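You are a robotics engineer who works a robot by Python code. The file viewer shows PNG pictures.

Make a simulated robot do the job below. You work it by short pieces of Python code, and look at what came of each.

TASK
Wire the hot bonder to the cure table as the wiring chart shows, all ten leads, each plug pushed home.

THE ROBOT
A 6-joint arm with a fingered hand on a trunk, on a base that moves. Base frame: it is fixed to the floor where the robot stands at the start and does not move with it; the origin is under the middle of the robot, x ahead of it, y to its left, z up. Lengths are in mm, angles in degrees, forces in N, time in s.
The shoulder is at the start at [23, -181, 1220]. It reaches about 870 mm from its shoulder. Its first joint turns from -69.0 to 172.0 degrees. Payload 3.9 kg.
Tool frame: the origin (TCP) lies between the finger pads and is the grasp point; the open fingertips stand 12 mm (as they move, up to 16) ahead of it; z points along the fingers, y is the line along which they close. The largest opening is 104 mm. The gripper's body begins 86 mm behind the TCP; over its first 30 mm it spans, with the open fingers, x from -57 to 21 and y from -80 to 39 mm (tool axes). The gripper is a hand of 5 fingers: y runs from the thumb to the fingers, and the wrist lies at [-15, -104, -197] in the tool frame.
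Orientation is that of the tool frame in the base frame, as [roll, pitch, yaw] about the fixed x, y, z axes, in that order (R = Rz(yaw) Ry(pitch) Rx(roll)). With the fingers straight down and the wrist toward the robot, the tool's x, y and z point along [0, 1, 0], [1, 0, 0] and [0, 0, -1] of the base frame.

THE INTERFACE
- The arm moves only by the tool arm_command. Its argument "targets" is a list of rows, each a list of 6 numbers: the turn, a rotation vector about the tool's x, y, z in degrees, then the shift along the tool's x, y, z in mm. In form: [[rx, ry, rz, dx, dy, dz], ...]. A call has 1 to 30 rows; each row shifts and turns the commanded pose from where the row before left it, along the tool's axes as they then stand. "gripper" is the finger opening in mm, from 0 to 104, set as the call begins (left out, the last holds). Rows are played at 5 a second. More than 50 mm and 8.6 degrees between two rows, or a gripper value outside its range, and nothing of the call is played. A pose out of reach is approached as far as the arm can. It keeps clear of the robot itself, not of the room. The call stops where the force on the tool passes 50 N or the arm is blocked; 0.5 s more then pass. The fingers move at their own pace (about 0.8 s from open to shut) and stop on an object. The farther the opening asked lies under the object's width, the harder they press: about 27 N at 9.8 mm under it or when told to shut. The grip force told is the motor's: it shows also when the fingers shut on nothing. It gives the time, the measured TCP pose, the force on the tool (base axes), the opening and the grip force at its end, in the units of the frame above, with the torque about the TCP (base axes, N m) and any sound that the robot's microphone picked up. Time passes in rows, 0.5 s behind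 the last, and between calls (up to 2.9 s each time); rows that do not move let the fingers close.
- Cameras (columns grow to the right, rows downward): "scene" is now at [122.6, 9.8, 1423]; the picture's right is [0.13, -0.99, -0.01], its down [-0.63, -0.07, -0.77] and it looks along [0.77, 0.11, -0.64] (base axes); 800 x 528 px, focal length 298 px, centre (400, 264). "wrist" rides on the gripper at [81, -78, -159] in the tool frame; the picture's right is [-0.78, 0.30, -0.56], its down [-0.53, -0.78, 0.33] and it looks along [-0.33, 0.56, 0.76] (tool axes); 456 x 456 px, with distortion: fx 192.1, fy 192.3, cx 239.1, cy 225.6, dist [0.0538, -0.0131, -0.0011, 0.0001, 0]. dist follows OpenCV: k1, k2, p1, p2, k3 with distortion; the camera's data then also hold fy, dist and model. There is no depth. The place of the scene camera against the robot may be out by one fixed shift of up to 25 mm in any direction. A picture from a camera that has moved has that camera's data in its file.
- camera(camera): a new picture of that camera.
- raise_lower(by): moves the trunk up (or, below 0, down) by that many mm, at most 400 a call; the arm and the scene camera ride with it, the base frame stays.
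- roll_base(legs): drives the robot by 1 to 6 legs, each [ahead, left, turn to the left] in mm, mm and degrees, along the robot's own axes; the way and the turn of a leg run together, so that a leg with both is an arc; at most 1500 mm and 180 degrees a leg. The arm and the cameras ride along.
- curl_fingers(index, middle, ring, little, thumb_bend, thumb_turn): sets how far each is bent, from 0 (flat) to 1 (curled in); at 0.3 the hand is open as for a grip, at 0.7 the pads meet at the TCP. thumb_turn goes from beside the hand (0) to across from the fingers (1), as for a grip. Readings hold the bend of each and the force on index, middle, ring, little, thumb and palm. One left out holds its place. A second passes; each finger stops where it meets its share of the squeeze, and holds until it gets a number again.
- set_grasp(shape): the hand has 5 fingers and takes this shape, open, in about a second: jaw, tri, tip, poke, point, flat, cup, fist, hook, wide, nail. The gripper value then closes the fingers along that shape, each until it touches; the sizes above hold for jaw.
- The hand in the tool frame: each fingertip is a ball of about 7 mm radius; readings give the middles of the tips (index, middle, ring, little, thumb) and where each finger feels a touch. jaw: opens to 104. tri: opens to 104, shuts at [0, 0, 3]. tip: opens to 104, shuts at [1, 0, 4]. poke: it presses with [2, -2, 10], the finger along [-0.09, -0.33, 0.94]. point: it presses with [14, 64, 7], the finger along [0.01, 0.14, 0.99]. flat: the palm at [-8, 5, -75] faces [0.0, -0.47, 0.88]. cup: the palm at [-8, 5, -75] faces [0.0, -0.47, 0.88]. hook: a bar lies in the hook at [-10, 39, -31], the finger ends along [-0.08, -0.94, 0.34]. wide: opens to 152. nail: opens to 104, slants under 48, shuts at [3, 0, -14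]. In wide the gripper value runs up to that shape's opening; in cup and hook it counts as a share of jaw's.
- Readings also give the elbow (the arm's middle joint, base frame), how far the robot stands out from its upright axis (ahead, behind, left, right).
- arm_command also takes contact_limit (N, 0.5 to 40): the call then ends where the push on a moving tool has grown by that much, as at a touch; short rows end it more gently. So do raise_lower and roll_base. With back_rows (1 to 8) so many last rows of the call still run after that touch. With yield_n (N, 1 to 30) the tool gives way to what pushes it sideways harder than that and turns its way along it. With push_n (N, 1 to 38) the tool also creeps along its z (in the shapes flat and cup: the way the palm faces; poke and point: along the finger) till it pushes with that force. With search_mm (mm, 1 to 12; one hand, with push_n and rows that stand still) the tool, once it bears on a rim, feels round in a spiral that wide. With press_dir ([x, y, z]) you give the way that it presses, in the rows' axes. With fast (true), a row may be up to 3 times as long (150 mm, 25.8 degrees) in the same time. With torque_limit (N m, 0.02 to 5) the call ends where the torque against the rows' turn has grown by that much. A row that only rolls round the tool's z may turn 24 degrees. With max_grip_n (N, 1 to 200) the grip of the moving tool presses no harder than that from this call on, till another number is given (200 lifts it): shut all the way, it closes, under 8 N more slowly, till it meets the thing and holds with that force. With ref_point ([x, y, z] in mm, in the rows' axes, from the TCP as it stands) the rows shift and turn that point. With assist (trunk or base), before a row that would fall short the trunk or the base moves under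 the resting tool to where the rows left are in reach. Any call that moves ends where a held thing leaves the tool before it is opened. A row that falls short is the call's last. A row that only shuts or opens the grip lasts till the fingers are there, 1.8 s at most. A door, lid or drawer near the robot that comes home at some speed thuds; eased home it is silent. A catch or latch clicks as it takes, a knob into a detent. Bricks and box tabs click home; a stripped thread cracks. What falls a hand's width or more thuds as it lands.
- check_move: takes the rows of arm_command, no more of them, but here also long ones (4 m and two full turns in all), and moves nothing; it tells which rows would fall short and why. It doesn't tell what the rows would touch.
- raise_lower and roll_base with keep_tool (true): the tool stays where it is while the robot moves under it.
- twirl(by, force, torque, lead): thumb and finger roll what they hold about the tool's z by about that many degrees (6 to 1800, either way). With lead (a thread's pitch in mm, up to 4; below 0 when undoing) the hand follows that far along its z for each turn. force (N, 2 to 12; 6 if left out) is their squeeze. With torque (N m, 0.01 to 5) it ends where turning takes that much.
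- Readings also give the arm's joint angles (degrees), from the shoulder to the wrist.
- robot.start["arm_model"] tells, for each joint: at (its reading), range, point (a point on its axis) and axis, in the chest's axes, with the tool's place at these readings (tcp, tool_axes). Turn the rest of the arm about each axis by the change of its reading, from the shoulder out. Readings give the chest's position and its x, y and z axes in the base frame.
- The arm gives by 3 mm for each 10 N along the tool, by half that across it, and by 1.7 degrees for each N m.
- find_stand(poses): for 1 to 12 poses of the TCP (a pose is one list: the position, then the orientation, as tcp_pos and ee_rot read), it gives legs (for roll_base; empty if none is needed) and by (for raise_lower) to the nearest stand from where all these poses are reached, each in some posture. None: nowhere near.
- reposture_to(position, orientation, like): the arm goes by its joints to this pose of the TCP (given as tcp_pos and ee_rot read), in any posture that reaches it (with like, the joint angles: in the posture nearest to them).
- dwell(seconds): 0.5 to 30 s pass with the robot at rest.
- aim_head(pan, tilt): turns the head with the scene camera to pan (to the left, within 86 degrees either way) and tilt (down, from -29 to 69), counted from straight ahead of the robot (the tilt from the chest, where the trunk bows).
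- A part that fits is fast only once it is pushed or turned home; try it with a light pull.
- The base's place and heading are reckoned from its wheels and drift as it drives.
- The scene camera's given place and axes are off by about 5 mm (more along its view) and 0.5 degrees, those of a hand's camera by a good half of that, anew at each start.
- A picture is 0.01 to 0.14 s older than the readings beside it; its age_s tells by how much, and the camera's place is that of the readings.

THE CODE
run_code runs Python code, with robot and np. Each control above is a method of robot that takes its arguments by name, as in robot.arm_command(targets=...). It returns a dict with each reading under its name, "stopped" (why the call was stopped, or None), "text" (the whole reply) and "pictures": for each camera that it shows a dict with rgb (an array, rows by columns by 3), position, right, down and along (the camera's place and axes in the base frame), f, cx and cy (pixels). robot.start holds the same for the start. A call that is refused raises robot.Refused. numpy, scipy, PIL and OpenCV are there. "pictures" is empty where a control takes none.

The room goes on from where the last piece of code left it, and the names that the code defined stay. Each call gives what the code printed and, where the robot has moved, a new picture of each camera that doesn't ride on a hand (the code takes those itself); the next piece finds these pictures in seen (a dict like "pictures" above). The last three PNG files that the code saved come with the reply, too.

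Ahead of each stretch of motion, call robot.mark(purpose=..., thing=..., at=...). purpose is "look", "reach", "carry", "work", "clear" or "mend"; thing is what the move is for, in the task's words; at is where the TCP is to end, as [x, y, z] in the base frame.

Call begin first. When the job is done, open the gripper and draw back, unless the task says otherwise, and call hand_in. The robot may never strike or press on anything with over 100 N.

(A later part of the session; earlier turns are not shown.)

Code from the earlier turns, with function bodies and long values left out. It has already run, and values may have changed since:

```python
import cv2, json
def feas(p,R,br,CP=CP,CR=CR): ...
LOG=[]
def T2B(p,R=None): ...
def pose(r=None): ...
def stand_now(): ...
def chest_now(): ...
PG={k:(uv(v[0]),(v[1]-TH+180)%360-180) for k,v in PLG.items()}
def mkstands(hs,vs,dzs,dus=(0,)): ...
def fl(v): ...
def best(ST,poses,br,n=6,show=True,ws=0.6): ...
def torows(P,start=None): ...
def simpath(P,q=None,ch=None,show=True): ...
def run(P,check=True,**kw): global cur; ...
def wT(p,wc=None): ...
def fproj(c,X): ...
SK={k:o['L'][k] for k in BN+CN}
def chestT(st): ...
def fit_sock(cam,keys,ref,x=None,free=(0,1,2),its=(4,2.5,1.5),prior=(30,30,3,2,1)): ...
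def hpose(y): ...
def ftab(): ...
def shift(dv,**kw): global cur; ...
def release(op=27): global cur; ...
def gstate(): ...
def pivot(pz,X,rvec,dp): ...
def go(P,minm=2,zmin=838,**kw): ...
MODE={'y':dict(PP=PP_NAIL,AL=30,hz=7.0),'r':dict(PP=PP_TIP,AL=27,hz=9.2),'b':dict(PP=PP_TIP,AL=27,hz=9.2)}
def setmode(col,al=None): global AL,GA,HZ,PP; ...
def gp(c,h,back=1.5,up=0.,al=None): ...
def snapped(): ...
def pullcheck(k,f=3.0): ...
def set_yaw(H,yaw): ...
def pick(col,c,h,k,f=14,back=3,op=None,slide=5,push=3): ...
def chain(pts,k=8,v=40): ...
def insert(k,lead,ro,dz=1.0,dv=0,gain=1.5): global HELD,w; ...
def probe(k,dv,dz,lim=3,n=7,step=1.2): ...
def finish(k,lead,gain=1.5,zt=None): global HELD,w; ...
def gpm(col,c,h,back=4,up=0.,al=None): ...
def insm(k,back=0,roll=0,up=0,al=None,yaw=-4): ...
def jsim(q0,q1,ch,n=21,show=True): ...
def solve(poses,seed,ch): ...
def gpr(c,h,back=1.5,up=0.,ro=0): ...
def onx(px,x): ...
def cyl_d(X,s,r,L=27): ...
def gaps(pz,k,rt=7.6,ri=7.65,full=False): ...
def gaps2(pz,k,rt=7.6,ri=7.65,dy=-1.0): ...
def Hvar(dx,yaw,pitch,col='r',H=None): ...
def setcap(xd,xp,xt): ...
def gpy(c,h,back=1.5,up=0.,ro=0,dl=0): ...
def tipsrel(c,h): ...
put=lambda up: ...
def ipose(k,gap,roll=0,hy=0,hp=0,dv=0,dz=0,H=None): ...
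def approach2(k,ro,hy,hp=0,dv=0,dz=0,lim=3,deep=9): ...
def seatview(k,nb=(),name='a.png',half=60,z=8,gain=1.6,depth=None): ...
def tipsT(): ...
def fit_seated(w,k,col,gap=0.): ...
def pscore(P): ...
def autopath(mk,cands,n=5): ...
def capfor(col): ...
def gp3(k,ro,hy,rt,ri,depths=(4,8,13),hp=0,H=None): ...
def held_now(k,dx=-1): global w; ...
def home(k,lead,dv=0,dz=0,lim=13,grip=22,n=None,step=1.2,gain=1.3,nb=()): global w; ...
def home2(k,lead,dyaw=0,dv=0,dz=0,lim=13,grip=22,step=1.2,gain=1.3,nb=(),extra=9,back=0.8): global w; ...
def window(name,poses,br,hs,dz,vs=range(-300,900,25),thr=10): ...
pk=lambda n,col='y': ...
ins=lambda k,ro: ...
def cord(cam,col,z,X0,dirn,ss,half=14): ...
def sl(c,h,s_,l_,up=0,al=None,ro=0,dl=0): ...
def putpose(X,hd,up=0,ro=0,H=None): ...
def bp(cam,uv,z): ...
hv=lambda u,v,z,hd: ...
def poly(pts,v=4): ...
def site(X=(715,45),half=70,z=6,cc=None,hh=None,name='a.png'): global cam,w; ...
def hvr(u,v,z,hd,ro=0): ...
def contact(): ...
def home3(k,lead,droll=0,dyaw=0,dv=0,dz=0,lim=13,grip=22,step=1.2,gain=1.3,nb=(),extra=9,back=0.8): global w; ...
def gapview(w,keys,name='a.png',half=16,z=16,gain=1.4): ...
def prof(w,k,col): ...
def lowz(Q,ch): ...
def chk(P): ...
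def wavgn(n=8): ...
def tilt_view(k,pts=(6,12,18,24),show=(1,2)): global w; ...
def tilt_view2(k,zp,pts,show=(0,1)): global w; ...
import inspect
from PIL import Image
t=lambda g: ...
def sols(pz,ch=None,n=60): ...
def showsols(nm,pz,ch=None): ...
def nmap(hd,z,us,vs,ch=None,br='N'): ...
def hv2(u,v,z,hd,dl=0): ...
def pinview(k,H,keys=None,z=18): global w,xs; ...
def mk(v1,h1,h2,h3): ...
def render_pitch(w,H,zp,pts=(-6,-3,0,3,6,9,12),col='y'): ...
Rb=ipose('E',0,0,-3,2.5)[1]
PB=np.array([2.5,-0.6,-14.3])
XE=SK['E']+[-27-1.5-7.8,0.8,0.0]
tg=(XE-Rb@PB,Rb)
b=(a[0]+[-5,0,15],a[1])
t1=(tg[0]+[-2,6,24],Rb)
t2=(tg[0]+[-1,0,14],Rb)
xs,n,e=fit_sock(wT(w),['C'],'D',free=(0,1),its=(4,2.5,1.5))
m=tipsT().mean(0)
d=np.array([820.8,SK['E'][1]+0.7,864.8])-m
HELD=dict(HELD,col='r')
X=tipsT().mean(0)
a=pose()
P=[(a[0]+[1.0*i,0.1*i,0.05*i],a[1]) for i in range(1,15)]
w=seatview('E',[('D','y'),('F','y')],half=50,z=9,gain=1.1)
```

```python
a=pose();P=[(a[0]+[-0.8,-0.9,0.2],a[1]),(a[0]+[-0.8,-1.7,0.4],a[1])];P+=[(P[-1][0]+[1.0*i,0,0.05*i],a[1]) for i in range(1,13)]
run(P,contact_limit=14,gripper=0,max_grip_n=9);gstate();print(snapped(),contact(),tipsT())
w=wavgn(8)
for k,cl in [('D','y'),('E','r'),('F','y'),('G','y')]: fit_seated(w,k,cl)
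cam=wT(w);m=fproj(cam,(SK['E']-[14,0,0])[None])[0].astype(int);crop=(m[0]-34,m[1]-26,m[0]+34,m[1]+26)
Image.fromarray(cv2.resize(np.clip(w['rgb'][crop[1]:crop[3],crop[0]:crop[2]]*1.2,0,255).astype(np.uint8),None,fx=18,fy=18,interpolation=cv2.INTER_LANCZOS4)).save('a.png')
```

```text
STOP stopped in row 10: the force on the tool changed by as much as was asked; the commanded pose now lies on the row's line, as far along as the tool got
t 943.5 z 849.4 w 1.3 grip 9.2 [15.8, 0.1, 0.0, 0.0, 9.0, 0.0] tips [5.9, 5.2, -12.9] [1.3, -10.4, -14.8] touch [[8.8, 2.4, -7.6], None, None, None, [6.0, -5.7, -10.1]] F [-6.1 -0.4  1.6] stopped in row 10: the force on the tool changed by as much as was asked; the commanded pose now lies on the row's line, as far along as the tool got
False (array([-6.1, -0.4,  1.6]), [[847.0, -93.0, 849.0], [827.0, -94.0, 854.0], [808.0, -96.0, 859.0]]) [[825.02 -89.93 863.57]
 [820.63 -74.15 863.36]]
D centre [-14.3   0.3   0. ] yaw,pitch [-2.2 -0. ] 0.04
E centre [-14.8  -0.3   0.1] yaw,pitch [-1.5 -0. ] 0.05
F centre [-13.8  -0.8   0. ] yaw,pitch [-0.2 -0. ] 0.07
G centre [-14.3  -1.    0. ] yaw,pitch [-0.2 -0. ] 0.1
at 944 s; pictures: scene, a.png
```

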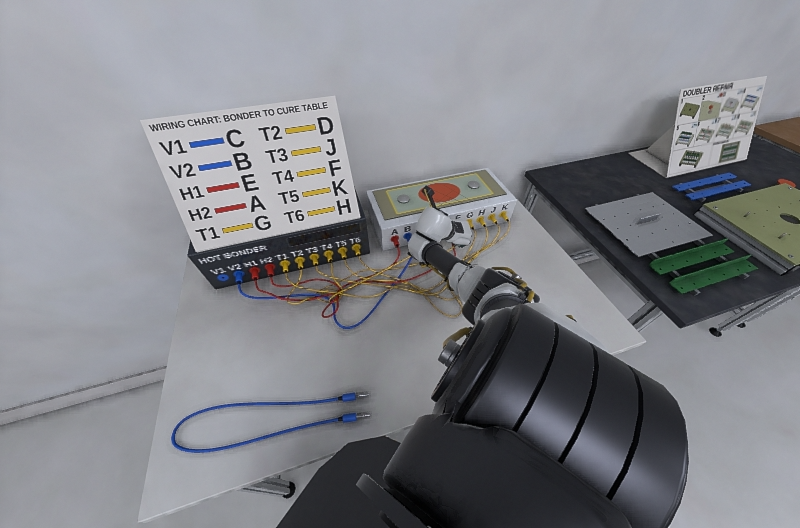

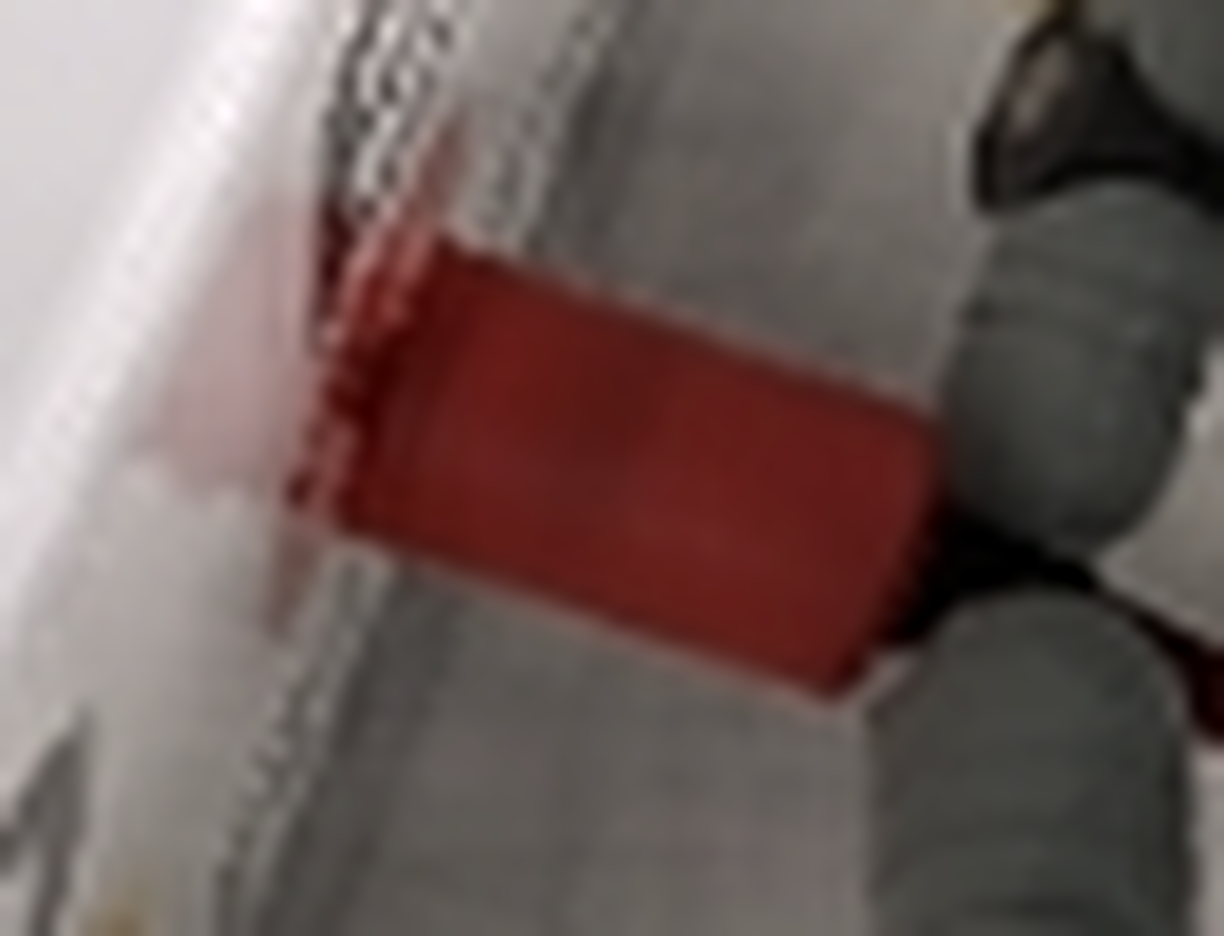

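```python
a=pose();P=[(a[0]+[-1.2,0,1.1],a[1]),(a[0]+[-1.5,0,2.3],a[1])];P+=[(P[-1][0]+[1.0*i,0,0.08*i],a[1]) for i in range(1,14)]
run(P,contact_limit=15,gripper=0,max_grip_n=9);gstate();print(snapped(),contact(),tipsT())
def closeup(k,name='a.png',gain=1.2):
    global w
    w=wavgn(8);cam=wT(w);m=fproj(cam,(SK[k]-[14,0,0])[None])[0].astype(int);crop=(m[0]-34,m[1]-26,m[0]+34,m[1]+26)
    Image.fromarray(cv2.resize(np.clip(w['rgb'][crop[1]:crop[3],crop[0]:crop[2]]*gain,0,255).astype(np.uint8),None,fx=18,fy=18,interpolation=cv2.INTER_LANCZOS4)).save(name)
closeup('E')
for k,cl in [('D','y'),('E','r'),('F','y'),('G','y')]: fit_seated(w,k,cl)
```

```text
STOP stopped in row 11: the force on the tool changed by as much as was asked; the commanded pose now lies on the row's line, as far along as the tool got
t 946.2 z 849.5 w 0.7 grip 9.1 [14.6, 0.0, 0.0, 0.0, 9.0, 0.0] tips [5.9, 5.2, -12.9] [1.3, -10.4, -14.8] touch [[9.3, 0.9, -8.4], None, None, None, [4.6, -6.0, -9.9]] F [-6.  -1.   0.1] stopped in row 11: the force on the tool changed by as much as was asked; the commanded pose now lies on the row's line, as far along as the tool got
False (array([-6. , -1. ,  0.1]), [[846.0, -88.0, 852.0], [826.0, -91.0, 852.0], [807.0, -94.0, 853.0]]) [[825.14 -91.53 863.65]
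 [820.84 -75.73 863.53]]
D centre [-15.    1.2   0.1] yaw,pitch [-2.3 -0. ] 0.07
E centre [-15.3   0.5   0.1] yaw,pitch [-0.4 -0. ] 0.05
F centre [-14.6   0.6   0.1] yaw,pitch [-0.7 -0. ] 0.05
G centre [-12.8   0.5  -0. ] yaw,pitch [-0.5 -0. ] 0.12
at 946 s; pictures: scene, a.png
```

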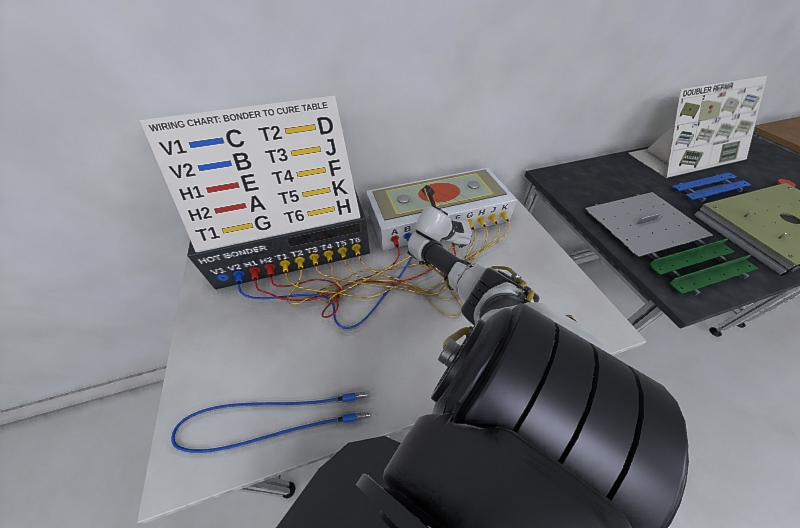

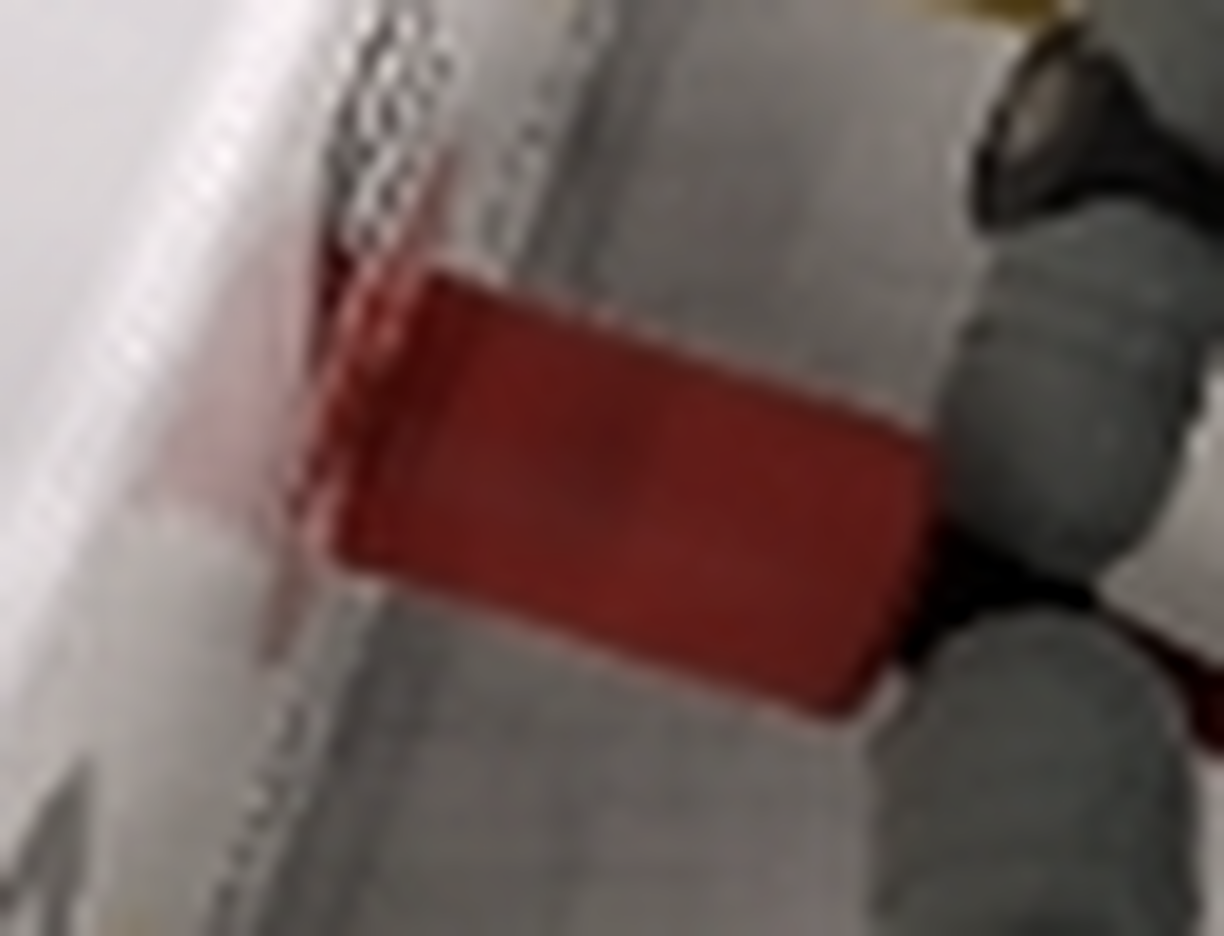

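```python
a=pose();X=np.array([828,SK['E'][1],SK['E'][2]])
P=[pivot(a,X,[0,0,-5*f_],[-0.8*f_,0,1.5*f_]) for f_ in (0.33,0.67,1)];run(P,gripper=0,max_grip_n=6);gstate();print(tipsT())
a=pose();P=[a,a]+[(a[0]+1.6*min(1,i/2,(14-i)/2)*np.array([0,np.cos(i*np.pi/3),np.sin(i*np.pi/3)]),a[1]) for i in range(1,15)]+[a]
cur=robot.arm_command(targets=torows(P),push_n=15,press_dir=fl(a[1].T@[1,0,0]));LOG.append(cur['text']);gstate();print(snapped(),contact(),tipsT(),(pose()[0]-a[0]).round(1))
closeup('E')
for k,cl in [('D','y'),('E','r'),('F','y'),('G','y')]: fit_seated(w,k,cl)
```

```text
t 947.1 z 852.7 w 0.3 grip 6.3 [5.4, 0.0, 0.0, 0.1, 8.2, 0.1] tips [4.4, 5.7, -12.6] [0.6, -10.7, -15.5] touch [[2.9, 1.1, -12.2], None, None, None, [5.2, -6.7, -8.4]] F [-2.4  1.4 -0.1] None
[[823.11 -90.54 865.98]
 [820.41 -73.7  866.99]]
t 950.7 z 851.9 w 1.0 grip 6.1 [14.6, 0.0, 0.0, 0.0, 7.6, 0.0] tips [4.4, 5.7, -12.6] [0.6, -10.7, -15.5] touch [[5.9, 1.2, -8.4], None, None, None, [4.1, -7.0, -8.6]] F [-14.4   0.9  -0.3] None
False (array([-14.4,   0.9,  -0.3]), [[847.0, -85.0, 863.0], [827.0, -84.0, 863.0], [807.0, -82.0, 863.0]]) [[825.45 -90.56 865.18]
 [822.87 -73.7  866.2 ]] [ 2.4 -0.  -0.8]
D centre [-15.3   1.8   0.1] yaw,pitch [-2.3 -0. ] 0.04
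E centre [-15.1   1.    0.1] yaw,pitch [-1. -0.] 0.12
F centre [-13.3   0.8  -0. ] yaw,pitch [-0.6 -0. ] 0.07
G centre [-13.7   0.7   0. ] yaw,pitch [-0.4 -0. ] 0.13
at 951 s; pictures: scene, a.png
```

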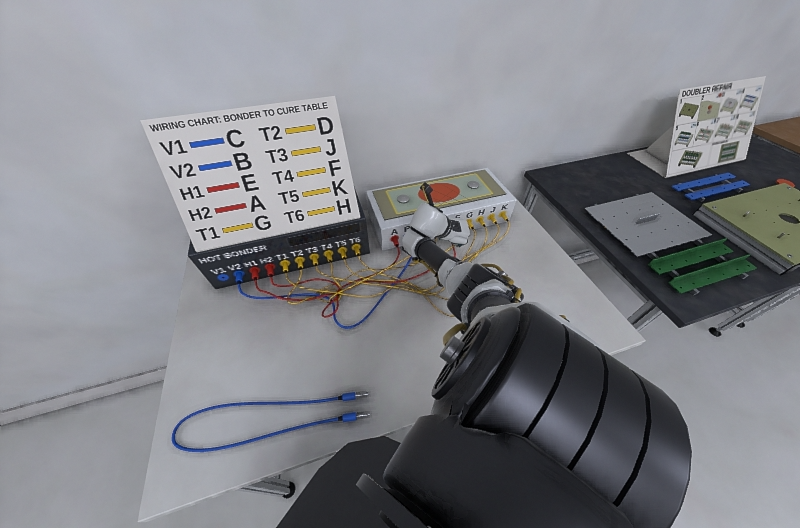

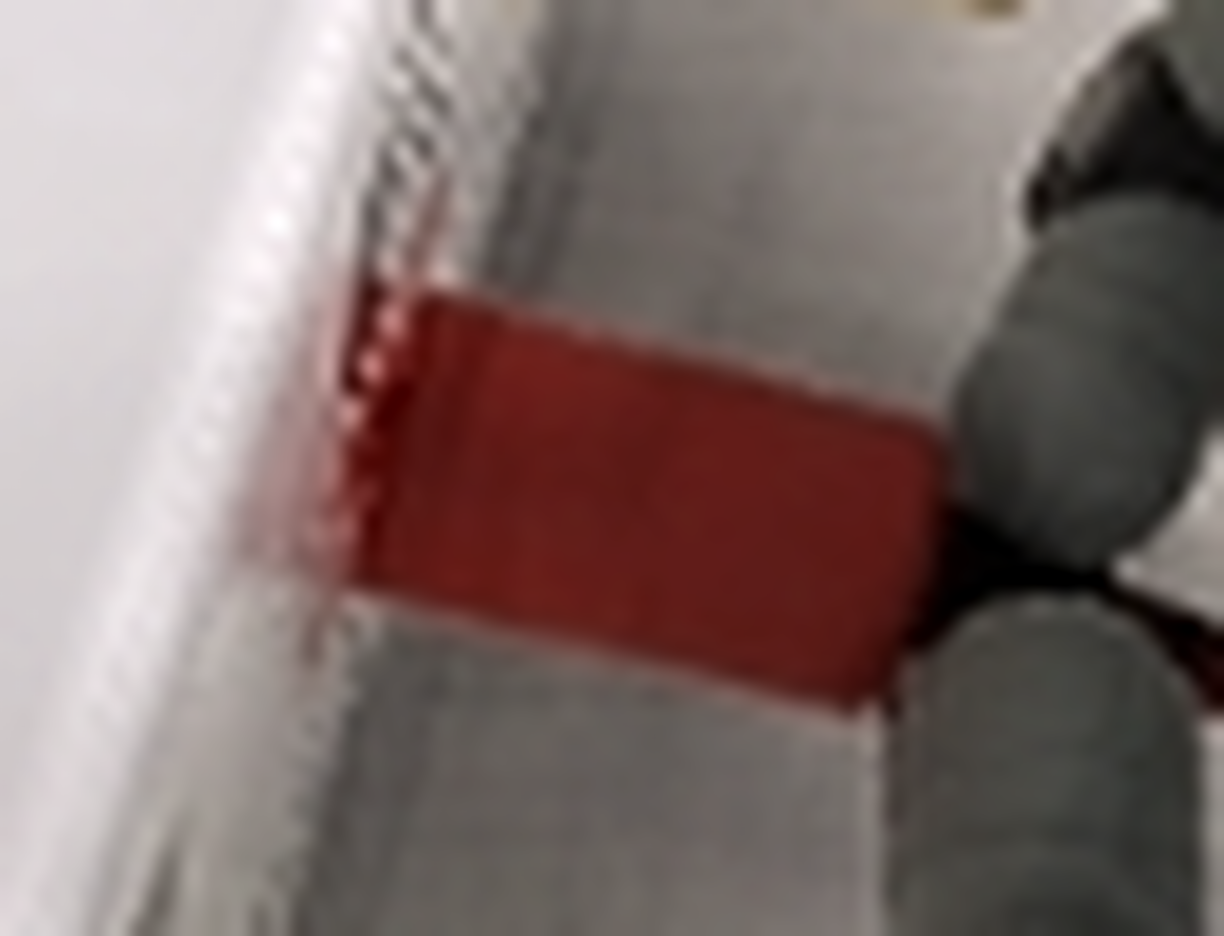

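```python
w=wavgn(10);cam=wT(w)
def rect(w,k,z=14,gain=1.2,us=(-46,8),vs=(-17,17)):
    cam=wT(w);U,V=np.meshgrid(np.arange(us[1],us[0],-1/z),np.arange(vs[0],vs[1],1/z))
    r=cam['position']-SK[k];r[0]=0;r/=np.linalg.norm(r);side=np.cross(r,[1,0,0])
    X=SK[k]+U.reshape(-1,1)*np.array([1,0,0])+V.reshape(-1,1)*side;m=fproj(cam,X).reshape(U.shape+(2,)).astype(np.float32)
    im=cv2.remap(np.clip(w['rgb']*gain,0,255).astype(np.uint8),m[...,0],m[...,1],cv2.INTER_LANCZOS4);cv2.putText(im,k,(im.shape[1]-70,30),0,1,(0,255,0),2)
    for uu in (0,-27): x=int((us[1]-uu)*z);cv2.line(im,(x,0),(x,25),(0,255,0),1);cv2.line(im,(x,im.shape[0]-25),(x,im.shape[0]),(0,255,0),1)
    return im
Image.fromarray(np.vstack([np.hstack([rect(w,'F'),rect(w,'G')]),np.hstack([rect(w,'E'),rect(w,'H')]),np.hstack([rect(w,'D'),rect(w,'J')])])).save('a.png')
```

```text
at 951 s; pictures: a.png
```

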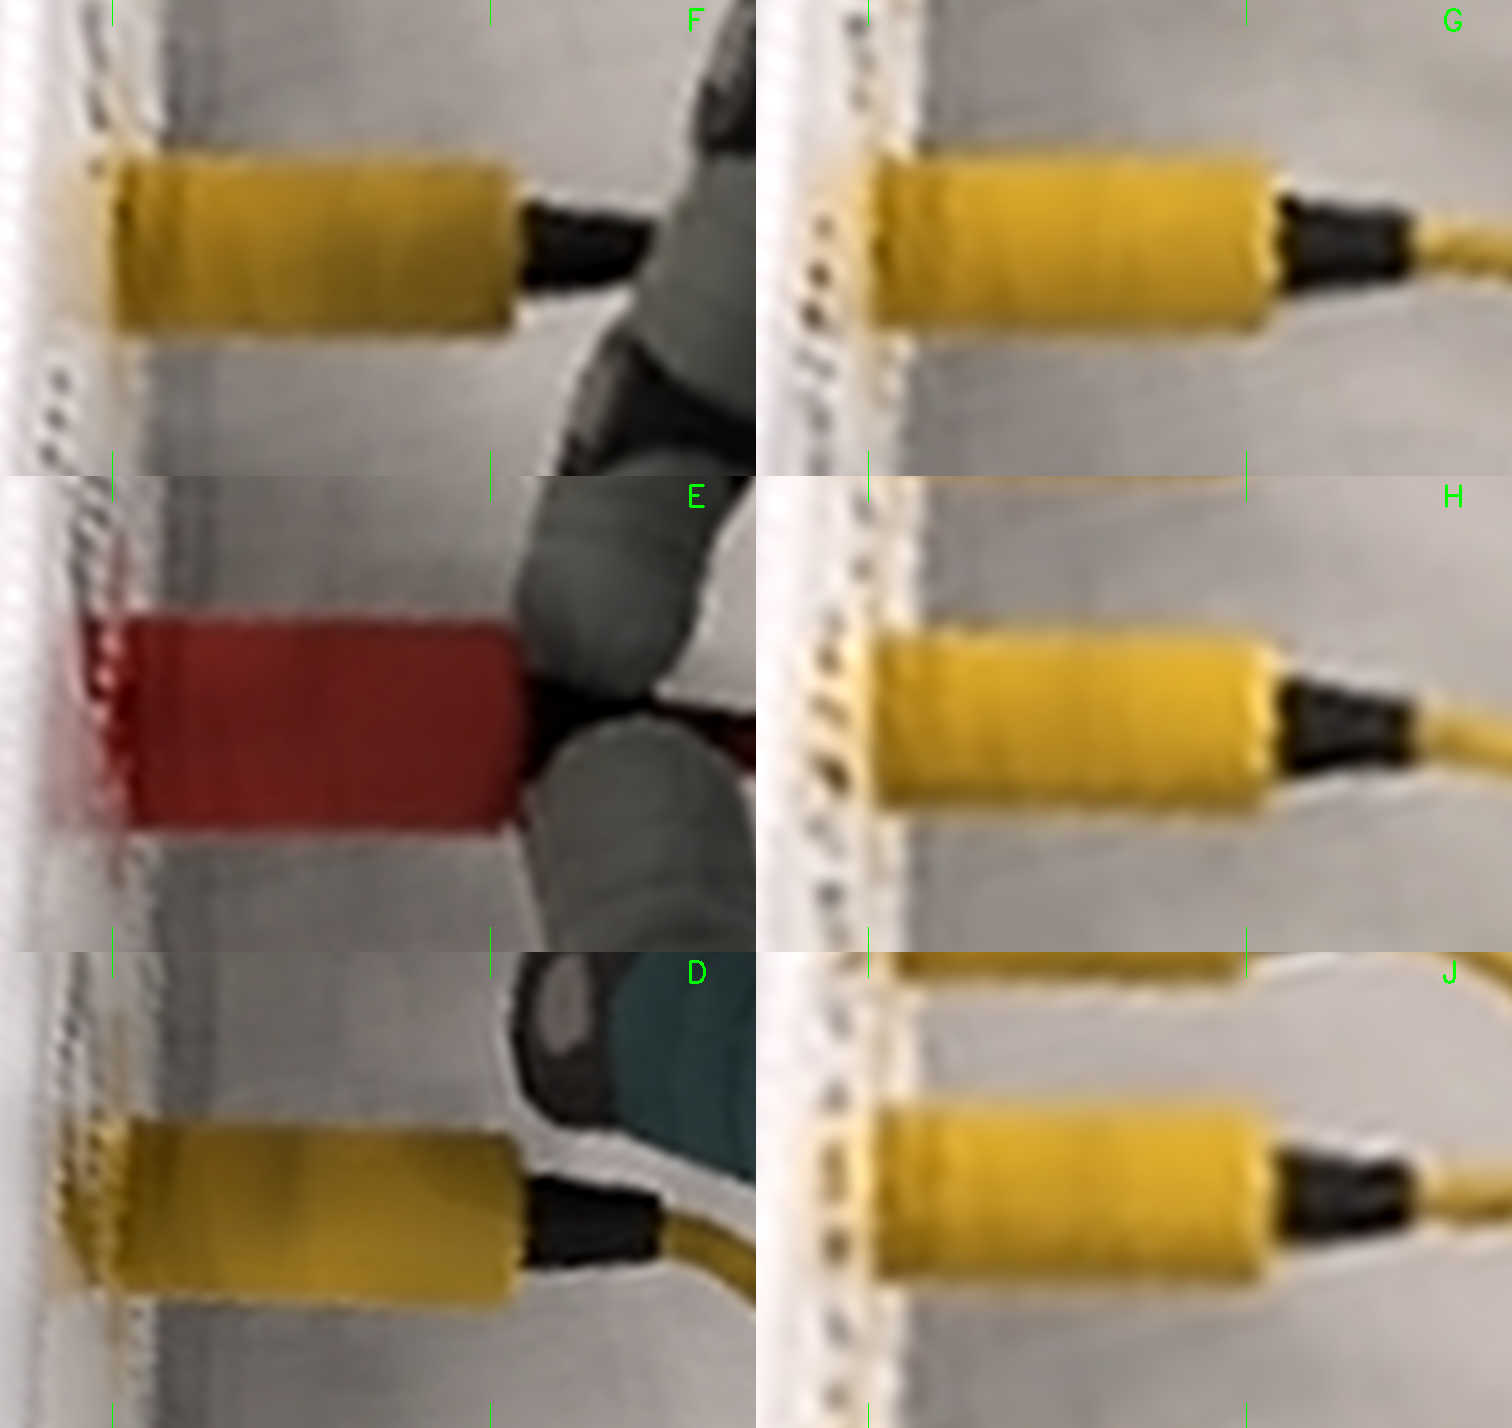

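```python
a=pose();P=[a,a]+[(a[0]+1.2*min(1,i/2,(8-i)/2)*np.array([0,np.cos(i*np.pi/3),np.sin(i*np.pi/3)]),a[1]) for i in range(1,9)]
cur=robot.arm_command(targets=torows(P),push_n=25,press_dir=fl(a[1].T@[1,0,0]));LOG.append(cur['text']);gstate();print(snapped(),contact(),tipsT(),(pose()[0]-a[0]).round(1))
w=wavgn(10)
Image.fromarray(np.vstack([np.hstack([rect(w,'F'),rect(w,'G')]),np.hstack([rect(w,'E'),rect(w,'H')]),np.hstack([rect(w,'D'),rect(w,'J')])])).save('a.png')
```

```text
t 952.9 z 850.2 w 2.1 grip 6.3 [25.0, 0.0, 0.0, 0.0, 8.7, 0.0] tips [4.2, 6.2, -14.4] [-0.3, -11.0, -14.9] touch [[6.6, 0.8, -9.0], None, None, None, [4.4, -5.8, -10.0]] F [-24.4   1.1   0.6] None
False (array([-24.4,   1.1,   0.6]), [[847.0, -87.0, 860.0], [827.0, -86.0, 860.0], [807.0, -85.0, 861.0]]) [[824.04 -93.12 865.02]
 [821.96 -75.52 863.59]] [ 0.9 -2.1 -1.8]
at 953 s; pictures: scene, a.png
```

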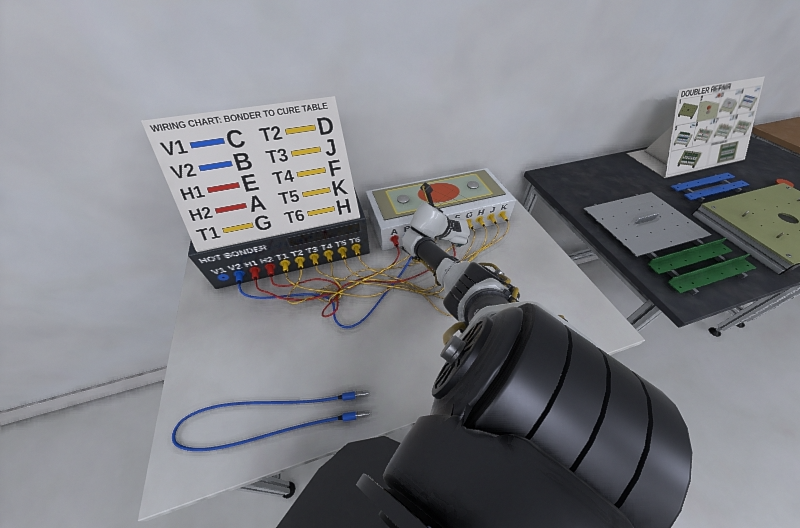

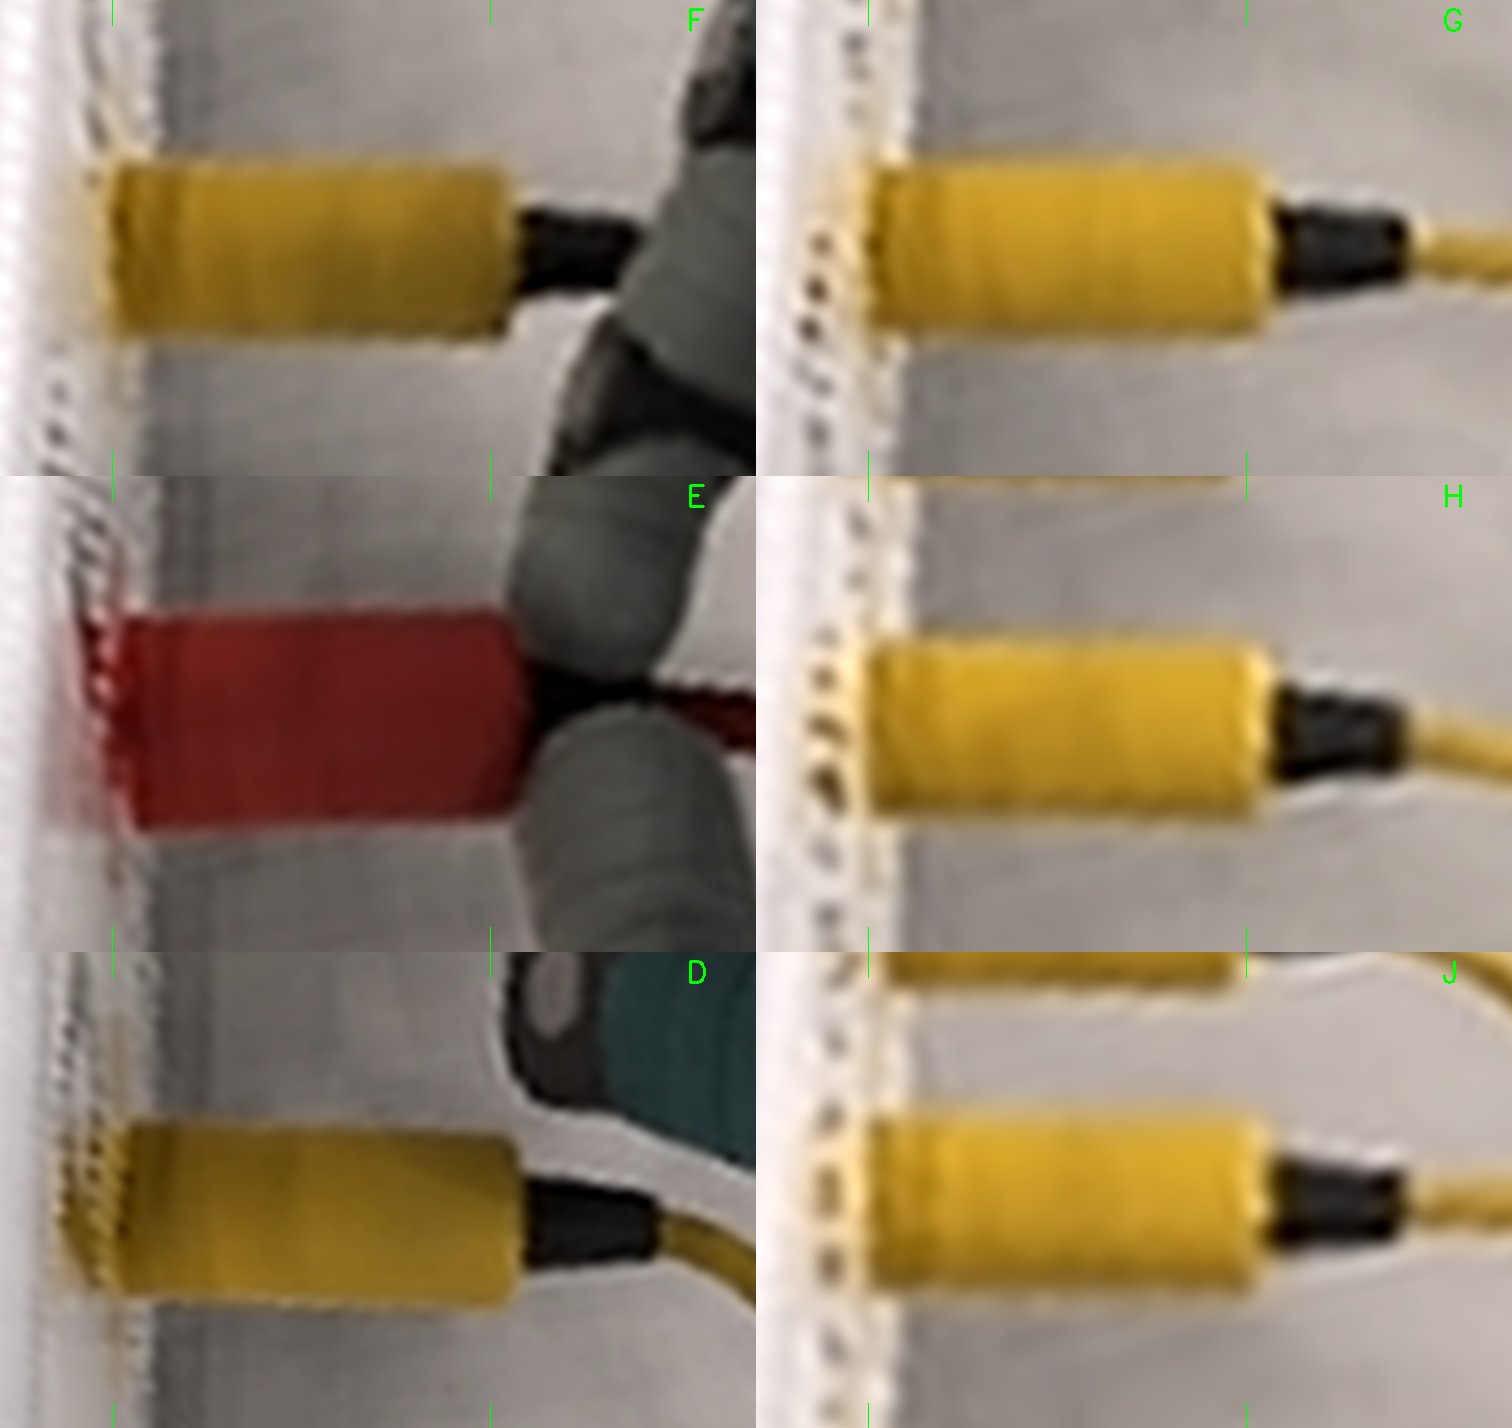

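```python
shift([[-3.5,0,0]]*3,gripper=0,max_grip_n=11);gstate();print(ftab().round(1))
F=ftab()
if F[0]<1.5: print(pullcheck('E',1.8))
gstate();w=wavgn(10)
Image.fromarray(np.vstack([np.hstack([rect(w,'F'),rect(w,'G')]),np.hstack([rect(w,'E'),rect(w,'D')])])).save('a.png')
```

```text
t 953.9 z 850.6 w 0.8 grip 11.1 [25.5, 0.1, 0.1, 0.0, 11.6, 0.0] tips [9.4, 5.8, -12.9] [2.5, -10.6, -15.3] touch [[12.4, -0.4, -8.1], None, None, None, [4.4, -5.6, -12.6]] F [-10.6  -4.2   0.3] None
[-10.6  -4.2   0.3]
pull: from 10.6 to 2.0 moved -0.1 of 7.9
tip-socket [-12.1  -4.3   0.1] F [ 2.  -2.5  0.1] w 0.0 touch [[12.4, 1.3, -7.3], [5.3, -5.4, -12.1]] []
True
t 955.2 z 851.0 w 0.0 grip 11.1 [12.2, 0.0, 0.0, 0.0, 8.3, 0.0] tips [10.4, 6.6, -11.7] [4.2, -10.9, -14.5] touch [[12.4, 1.3, -7.3], None, None, None, [5.3, -5.4, -12.1]] F [ 2.  -2.5  0.1] None
at 955 s; pictures: scene, a.png
```

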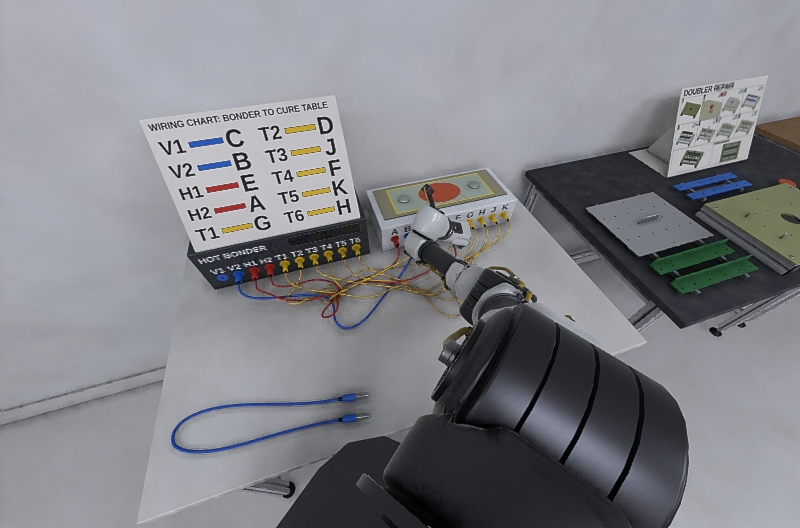

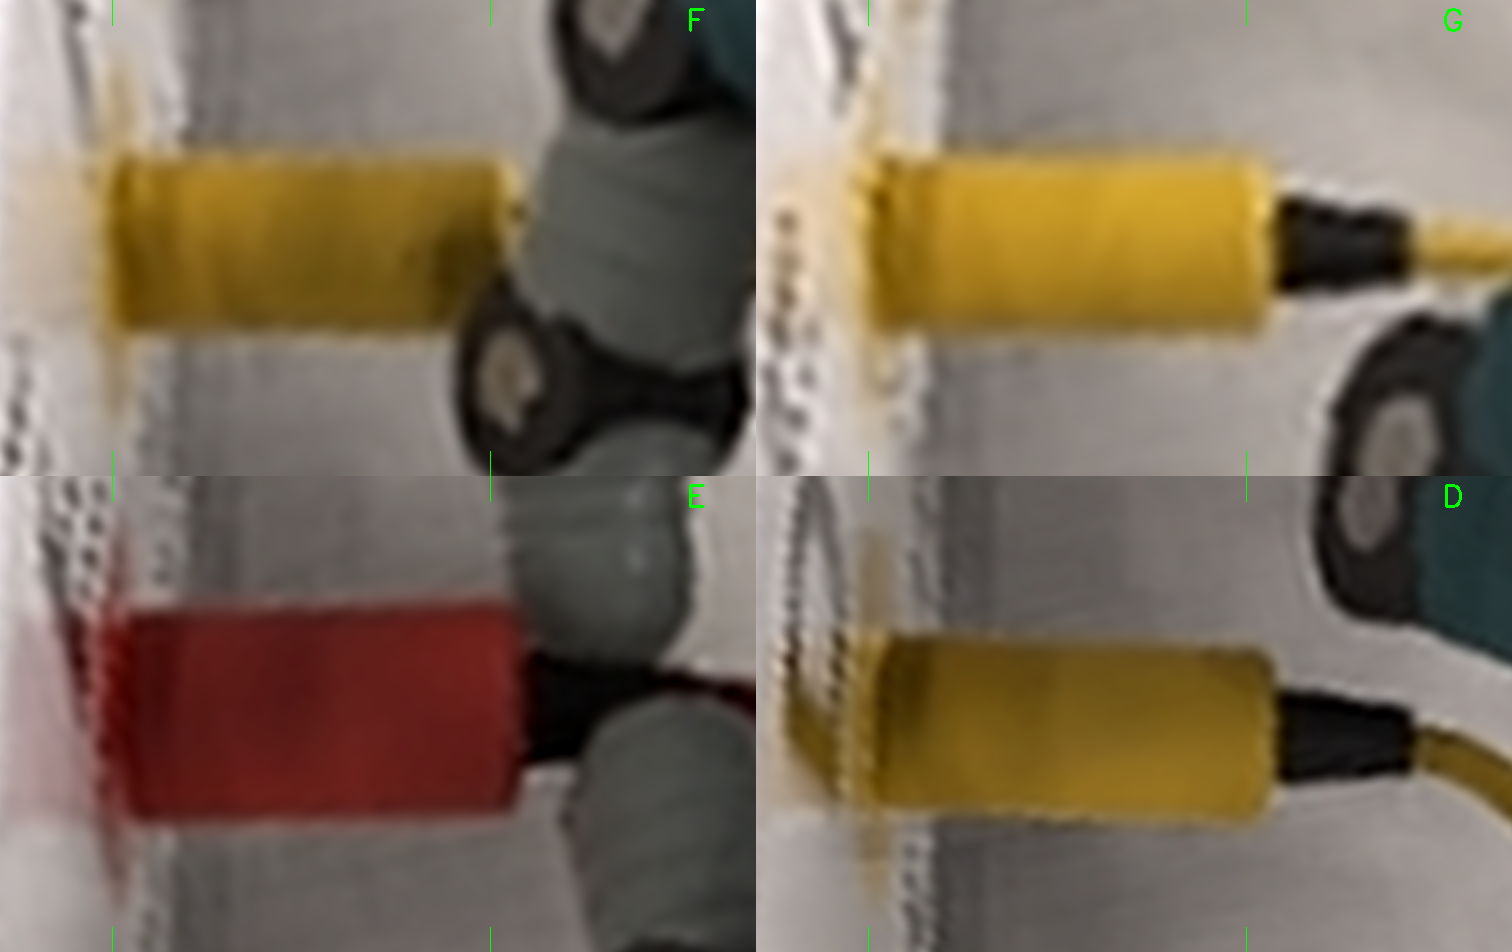

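```python
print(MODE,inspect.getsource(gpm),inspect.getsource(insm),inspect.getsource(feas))
setmode('b');Hb=dict(col='b');Hb['c'],Hb['a']=hpose([5,1.3,14.4,0,3])
cb,hb=PG['bL1']
for hh_ in (55,60,65,70,75,80,85):
    window('bL1',[gp(cb,hb,9),gp(cb,hb,25,40)],'P-',[hh_],120,thr=8)
for ro in (-4,0,4):
    window(f'V1 ro{ro}',[ipose('V1',20,ro,0,3,H=Hb),ipose('V1',-31,ro,0,3,H=Hb)],'P-',[50,55,60,65,70,75,80,85,90],120,thr=8)
for ro in (1,4):
    window(f'C ro{ro}',[ipose('C',20,ro,2,3,H=Hb),ipose('C',-31,ro,2,3,H=Hb)],'P-',[40,45,50,55,60,65,70,75,80],120,thr=8)
    window(f'C ro{ro}',[ipose('C',20,ro,2,3,H=Hb),ipose('C',-31,ro,2,3,H=Hb)],'P-',[40,45,50,55,60,65,70,75,80],60,thr=8)
    window(f'C ro{ro}',[ipose('C',20,ro,2,3,H=Hb),ipose('C',-31,ro,2,3,H=Hb)],'P-',[40,45,50,55,60,65,70,75,80],0,thr=8)
setmode('y')
```

```text
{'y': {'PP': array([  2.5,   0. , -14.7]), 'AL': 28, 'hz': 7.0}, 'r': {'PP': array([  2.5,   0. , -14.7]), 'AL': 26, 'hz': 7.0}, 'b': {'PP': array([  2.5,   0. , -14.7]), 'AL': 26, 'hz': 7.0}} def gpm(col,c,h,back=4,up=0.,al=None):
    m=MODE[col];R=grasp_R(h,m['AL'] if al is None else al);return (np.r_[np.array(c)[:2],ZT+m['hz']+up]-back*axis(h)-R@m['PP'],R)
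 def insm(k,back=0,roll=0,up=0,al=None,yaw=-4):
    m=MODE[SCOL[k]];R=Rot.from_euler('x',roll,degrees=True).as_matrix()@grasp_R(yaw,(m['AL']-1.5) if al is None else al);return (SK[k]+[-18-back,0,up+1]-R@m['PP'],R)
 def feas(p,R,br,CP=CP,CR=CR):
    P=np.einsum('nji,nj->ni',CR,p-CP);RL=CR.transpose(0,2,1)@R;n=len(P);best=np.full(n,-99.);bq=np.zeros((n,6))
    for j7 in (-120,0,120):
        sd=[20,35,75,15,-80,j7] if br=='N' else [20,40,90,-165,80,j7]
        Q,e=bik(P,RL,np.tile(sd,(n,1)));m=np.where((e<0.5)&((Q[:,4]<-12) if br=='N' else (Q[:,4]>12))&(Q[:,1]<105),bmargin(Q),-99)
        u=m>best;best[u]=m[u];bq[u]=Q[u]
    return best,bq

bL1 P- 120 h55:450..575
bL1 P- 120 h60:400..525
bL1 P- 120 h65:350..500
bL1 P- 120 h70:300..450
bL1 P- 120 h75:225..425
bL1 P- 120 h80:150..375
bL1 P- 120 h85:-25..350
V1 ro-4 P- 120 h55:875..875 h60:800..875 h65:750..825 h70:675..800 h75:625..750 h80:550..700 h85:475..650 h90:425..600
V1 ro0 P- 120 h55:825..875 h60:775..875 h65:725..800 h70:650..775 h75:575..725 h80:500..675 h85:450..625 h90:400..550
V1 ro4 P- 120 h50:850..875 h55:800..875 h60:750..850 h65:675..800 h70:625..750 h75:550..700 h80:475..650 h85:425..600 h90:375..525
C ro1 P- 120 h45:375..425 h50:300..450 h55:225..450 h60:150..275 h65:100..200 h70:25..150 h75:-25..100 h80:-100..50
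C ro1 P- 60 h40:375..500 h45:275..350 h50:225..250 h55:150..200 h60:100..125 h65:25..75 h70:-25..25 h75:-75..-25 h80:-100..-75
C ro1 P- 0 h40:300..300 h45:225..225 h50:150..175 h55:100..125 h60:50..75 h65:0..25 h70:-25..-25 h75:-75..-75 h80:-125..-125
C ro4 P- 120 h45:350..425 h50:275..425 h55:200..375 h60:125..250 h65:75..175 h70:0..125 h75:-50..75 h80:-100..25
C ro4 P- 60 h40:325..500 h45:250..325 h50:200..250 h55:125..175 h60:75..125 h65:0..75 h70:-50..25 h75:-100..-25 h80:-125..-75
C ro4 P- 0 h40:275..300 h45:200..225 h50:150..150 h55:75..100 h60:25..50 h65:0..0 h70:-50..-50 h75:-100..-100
at 955 s; pictures: none, as the robot has not moved
```

```python
setmode('b')
for ro,hy in [(0,0),(-2,0),(-4,0),(-6,0),(-4,-3)]: print(ro,hy,gp3('V1',ro,hy,0.1,7.6,depths=(20,25,30),hp=3,H=Hb))
print('pick');B1=best(mkstands([70,75,80],range(250,480,25),[120]),[gp(cb,hb,9),gp(cb,hb,25,40),hv(480,330,45,-60),hv(540,330,50,-20),hv(620,330,55,0)],'P-',n=8)
print('V1');B2=best(mkstands([70,75,80],range(550,800,25),[120]),[ipose('V1',20,-5,0,3,H=Hb),ipose('V1',-31,-5,0,3,H=Hb),hv(620,600,55,0)],'P-',n=8)
setmode('y')
```

```text
0 0 [(5.8, 3.8), (2.8, 1.8), (1.2, 1.4)]
-2 0 [(5.3, 4.5), (2.2, 2.7), (0.5, 2.3)]
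-4 0 [(4.9, 5.2), (1.7, 3.5), (-0.1, 3.3)]
-6 0 [(4.6, 5.9), (1.3, 4.4), (-0.6, 4.2)]
-4 -3 [(1.7, 7.9), (-1.7, 6.1), (-3.0, 5.5)]
pick
[149.0, 425.0, 75.0, 120.0] m [15, 8, 18, 7, 14] cl [44, 84, 82, 87, 92] sg [62, 37, 57, 56, 44] [[-51, 55, 93, -89, 72, 75], [-58, 67, 101, -79, 64, 78], [-43, 55, 106, -113, 97, 65], [-43, 55, 115, -140, 108, 37], [-52, 71, 113, -142, 93, 27]]
[140.0, 450.0, 70.0, 120.0] m [18, 12, 15, 7, 16] cl [44, 84, 82, 87, 92] sg [62, 39, 58, 56, 44] [[-48, 56, 91, -92, 77, 72], [-54, 67, 99, -82, 70, 76], [-41, 56, 106, -116, 100, 60], [-42, 56, 115, -142, 108, 32], [-50, 71, 112, -144, 93, 21]]
[159.0, 400.0, 80.0, 120.0] m [13, 5, 21, 7, 13] cl [44, 84, 82, 87, 92] sg [63, 36, 57, 57, 44] [[-53, 54, 95, -87, 68, 78], [-61, 67, 102, -77, 59, 81], [-45, 55, 107, -111, 94, 69], [-44, 54, 115, -138, 108, 42], [-53, 70, 114, -140, 93, 31]]
[140.0, 475.0, 70.0, 120.0] m [13, 3, 19, 13, 9] cl [44, 84, 82, 87, 92] sg [58, 28, 52, 52, 38] [[-53, 58, 91, -89, 72, 69], [-63, 72, 99, -76, 62, 72], [-47, 60, 106, -113, 93, 61], [-48, 61, 115, -140, 102, 35], [-57, 76, 112, -142, 86, 27]]
[159.0, 375.0, 80.0, 120.0] m [18, 13, 15, 2, 16] cl [44, 84, 82, 87, 92] sg [66, 44, 62, 60, 48] [[-48, 53, 94, -90, 72, 81], [-53, 63, 101, -81, 66, 85], [-39, 51, 106, -113, 100, 69], [-39, 51, 114, -140, 113, 39], [-47, 66, 113, -141, 99, 27]]
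[149.0, 400.0, 75.0, 120.0] m [20, 16, 12, 2, 16] cl [44, 84, 82, 87, 92] sg [65, 45, 62, 59, 49] [[-46, 53, 93, -92, 77, 78], [-50, 63, 100, -84, 72, 82], [-37, 51, 105, -116, 103, 65], [-38, 51, 114, -143, 113, 34], [-45, 66, 113, -144, 99, 22]]
[140.0, 425.0, 70.0, 120.0] m [23, 20, 9, 2, 16] cl [44, 84, 82, 87, 92] sg [66, 48, 63, 59, 50] [[-43, 53, 91, -95, 81, 75], [-46, 62, 98, -87, 77, 80], [-35, 51, 105, -119, 106, 60], [-37, 52, 114, -146, 113, 29], [-43, 66, 112, -147, 99, 16]]
[149.0, 450.0, 75.0, 120.0] m [10, -1, 17, 13, 7] cl [44, 84, 82, 87, 92] sg [59, 27, 52, 53, 39] [[-56, 57, 93, -86, 68, 72], [-67, 72, 101, -73, 56, 73], [-49, 59, 107, -111, 90, 65], [-49, 59, 116, -138, 102, 40], [-59, 75, 114, -140, 87, 32]]
V1
[100.0, 625.0, 80.0, 120.0] m [28, 22, 21] cl [71, 30, 92] sg [50, 52, 44] [[-31, 70, 68, -136, 83, -13], [-20, 67, 54, -142, 81, -26], [-45, 72, 104, -135, 93, 21]]
[95.0, 675.0, 75.0, 120.0] m [26, 18, 18] cl [71, 30, 92] sg [52, 53, 40] [[-31, 70, 68, -138, 82, -16], [-18, 66, 54, -146, 79, -29], [-48, 75, 105, -137, 88, 20]]
[105.0, 600.0, 80.0, 120.0] m [24, 17, 15] cl [71, 30, 92] sg [54, 54, 51] [[-25, 67, 68, -140, 88, -15], [-14, 64, 54, -147, 85, -26], [-37, 66, 103, -140, 100, 17]]
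[96.0, 650.0, 75.0, 120.0] m [21, 14, 20] cl [71, 30, 92] sg [56, 55, 48] [[-24, 67, 68, -143, 86, -18], [-12, 64, 54, -150, 83, -30], [-41, 69, 104, -140, 95, 15]]
[98.0, 725.0, 70.0, 120.0] m [23, 16, 14] cl [71, 30, 92] sg [53, 55, 36] [[-31, 70, 69, -141, 80, -19], [-17, 66, 55, -148, 78, -31], [-52, 78, 106, -138, 84, 20]]
[96.0, 650.0, 80.0, 120.0] m [28, 26, 13] cl [71, 30, 92] sg [46, 49, 35] [[-38, 73, 68, -131, 78, -12], [-25, 68, 54, -138, 77, -25], [-53, 78, 104, -132, 85, 26]]
[96.0, 700.0, 70.0, 120.0] m [18, 11, 21] cl [71, 30, 92] sg [57, 57, 44] [[-24, 67, 69, -146, 84, -21], [-11, 63, 55, -153, 81, -33], [-45, 72, 105, -141, 91, 15]]
[100.0, 625.0, 75.0, 120.0] m [16, 9, 13] cl [71, 30, 92] sg [59, 57, 54] [[-18, 64, 68, -148, 90, -20], [-7, 61, 54, -155, 86, -31], [-34, 64, 104, -145, 102, 11]]
at 955 s; pictures: none, as the robot has not moved
```

```python
setmode('b');s0=stand_now();ch=chest_now();S1=(149,415,75,s0[3]);ch1=chestT(S1)
starts=[(u,v,z,hd) for u in (740,680,620) for v in (-70,0) for z in (110,150,190) for hd in (0,25,-20)]
Qs=solve([hv(*t) for t in starts],[0,40,80,0,-75,135],ch)
ends=[(u,v,z,hd) for u in (460,500,550) for v in (345,380) for z in (80,120,160) for hd in (-100,-85,-65)]
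Qe=solve([hv(*t) for t in ends],[-50,65,100,-90,75,75],ch1)
res_=[]
for ts,qs in zip(starts,Qs):
    if qs is None: continue
    for te,qe in zip(ends,Qe):
        if qe is None: continue
        Pp,cl,dev=jsim(qs,qe,ch,n=13,show=False);Q=qs+(qe-qs)*np.linspace(0,1,13)[:,None];lz=lowz(Q,ch)
        sink=min(Pp[0,2],Pp[-1,2])-Pp[:,2].min();res_.append((min(lz.min(),90)+min(cl.min(),60)-0.15*dev.max()-0.1*ts[2]-0.15*te[2]-0.1*abs(te[3]+100)-0.05*(740-ts[0]),ts,te,round(lz.min()),round(cl.min()),round(dev.max()),round(sink),qs.round(),qe.round()))
res_=[r for r in res_ if r[5]<190 and r[6]<45];res_.sort(key=lambda r:-r[0])
for r in res_[:8]: print(r[1:])
setmode('y')
```

```text
at 955 s; pictures: none, as the robot has not moved
```

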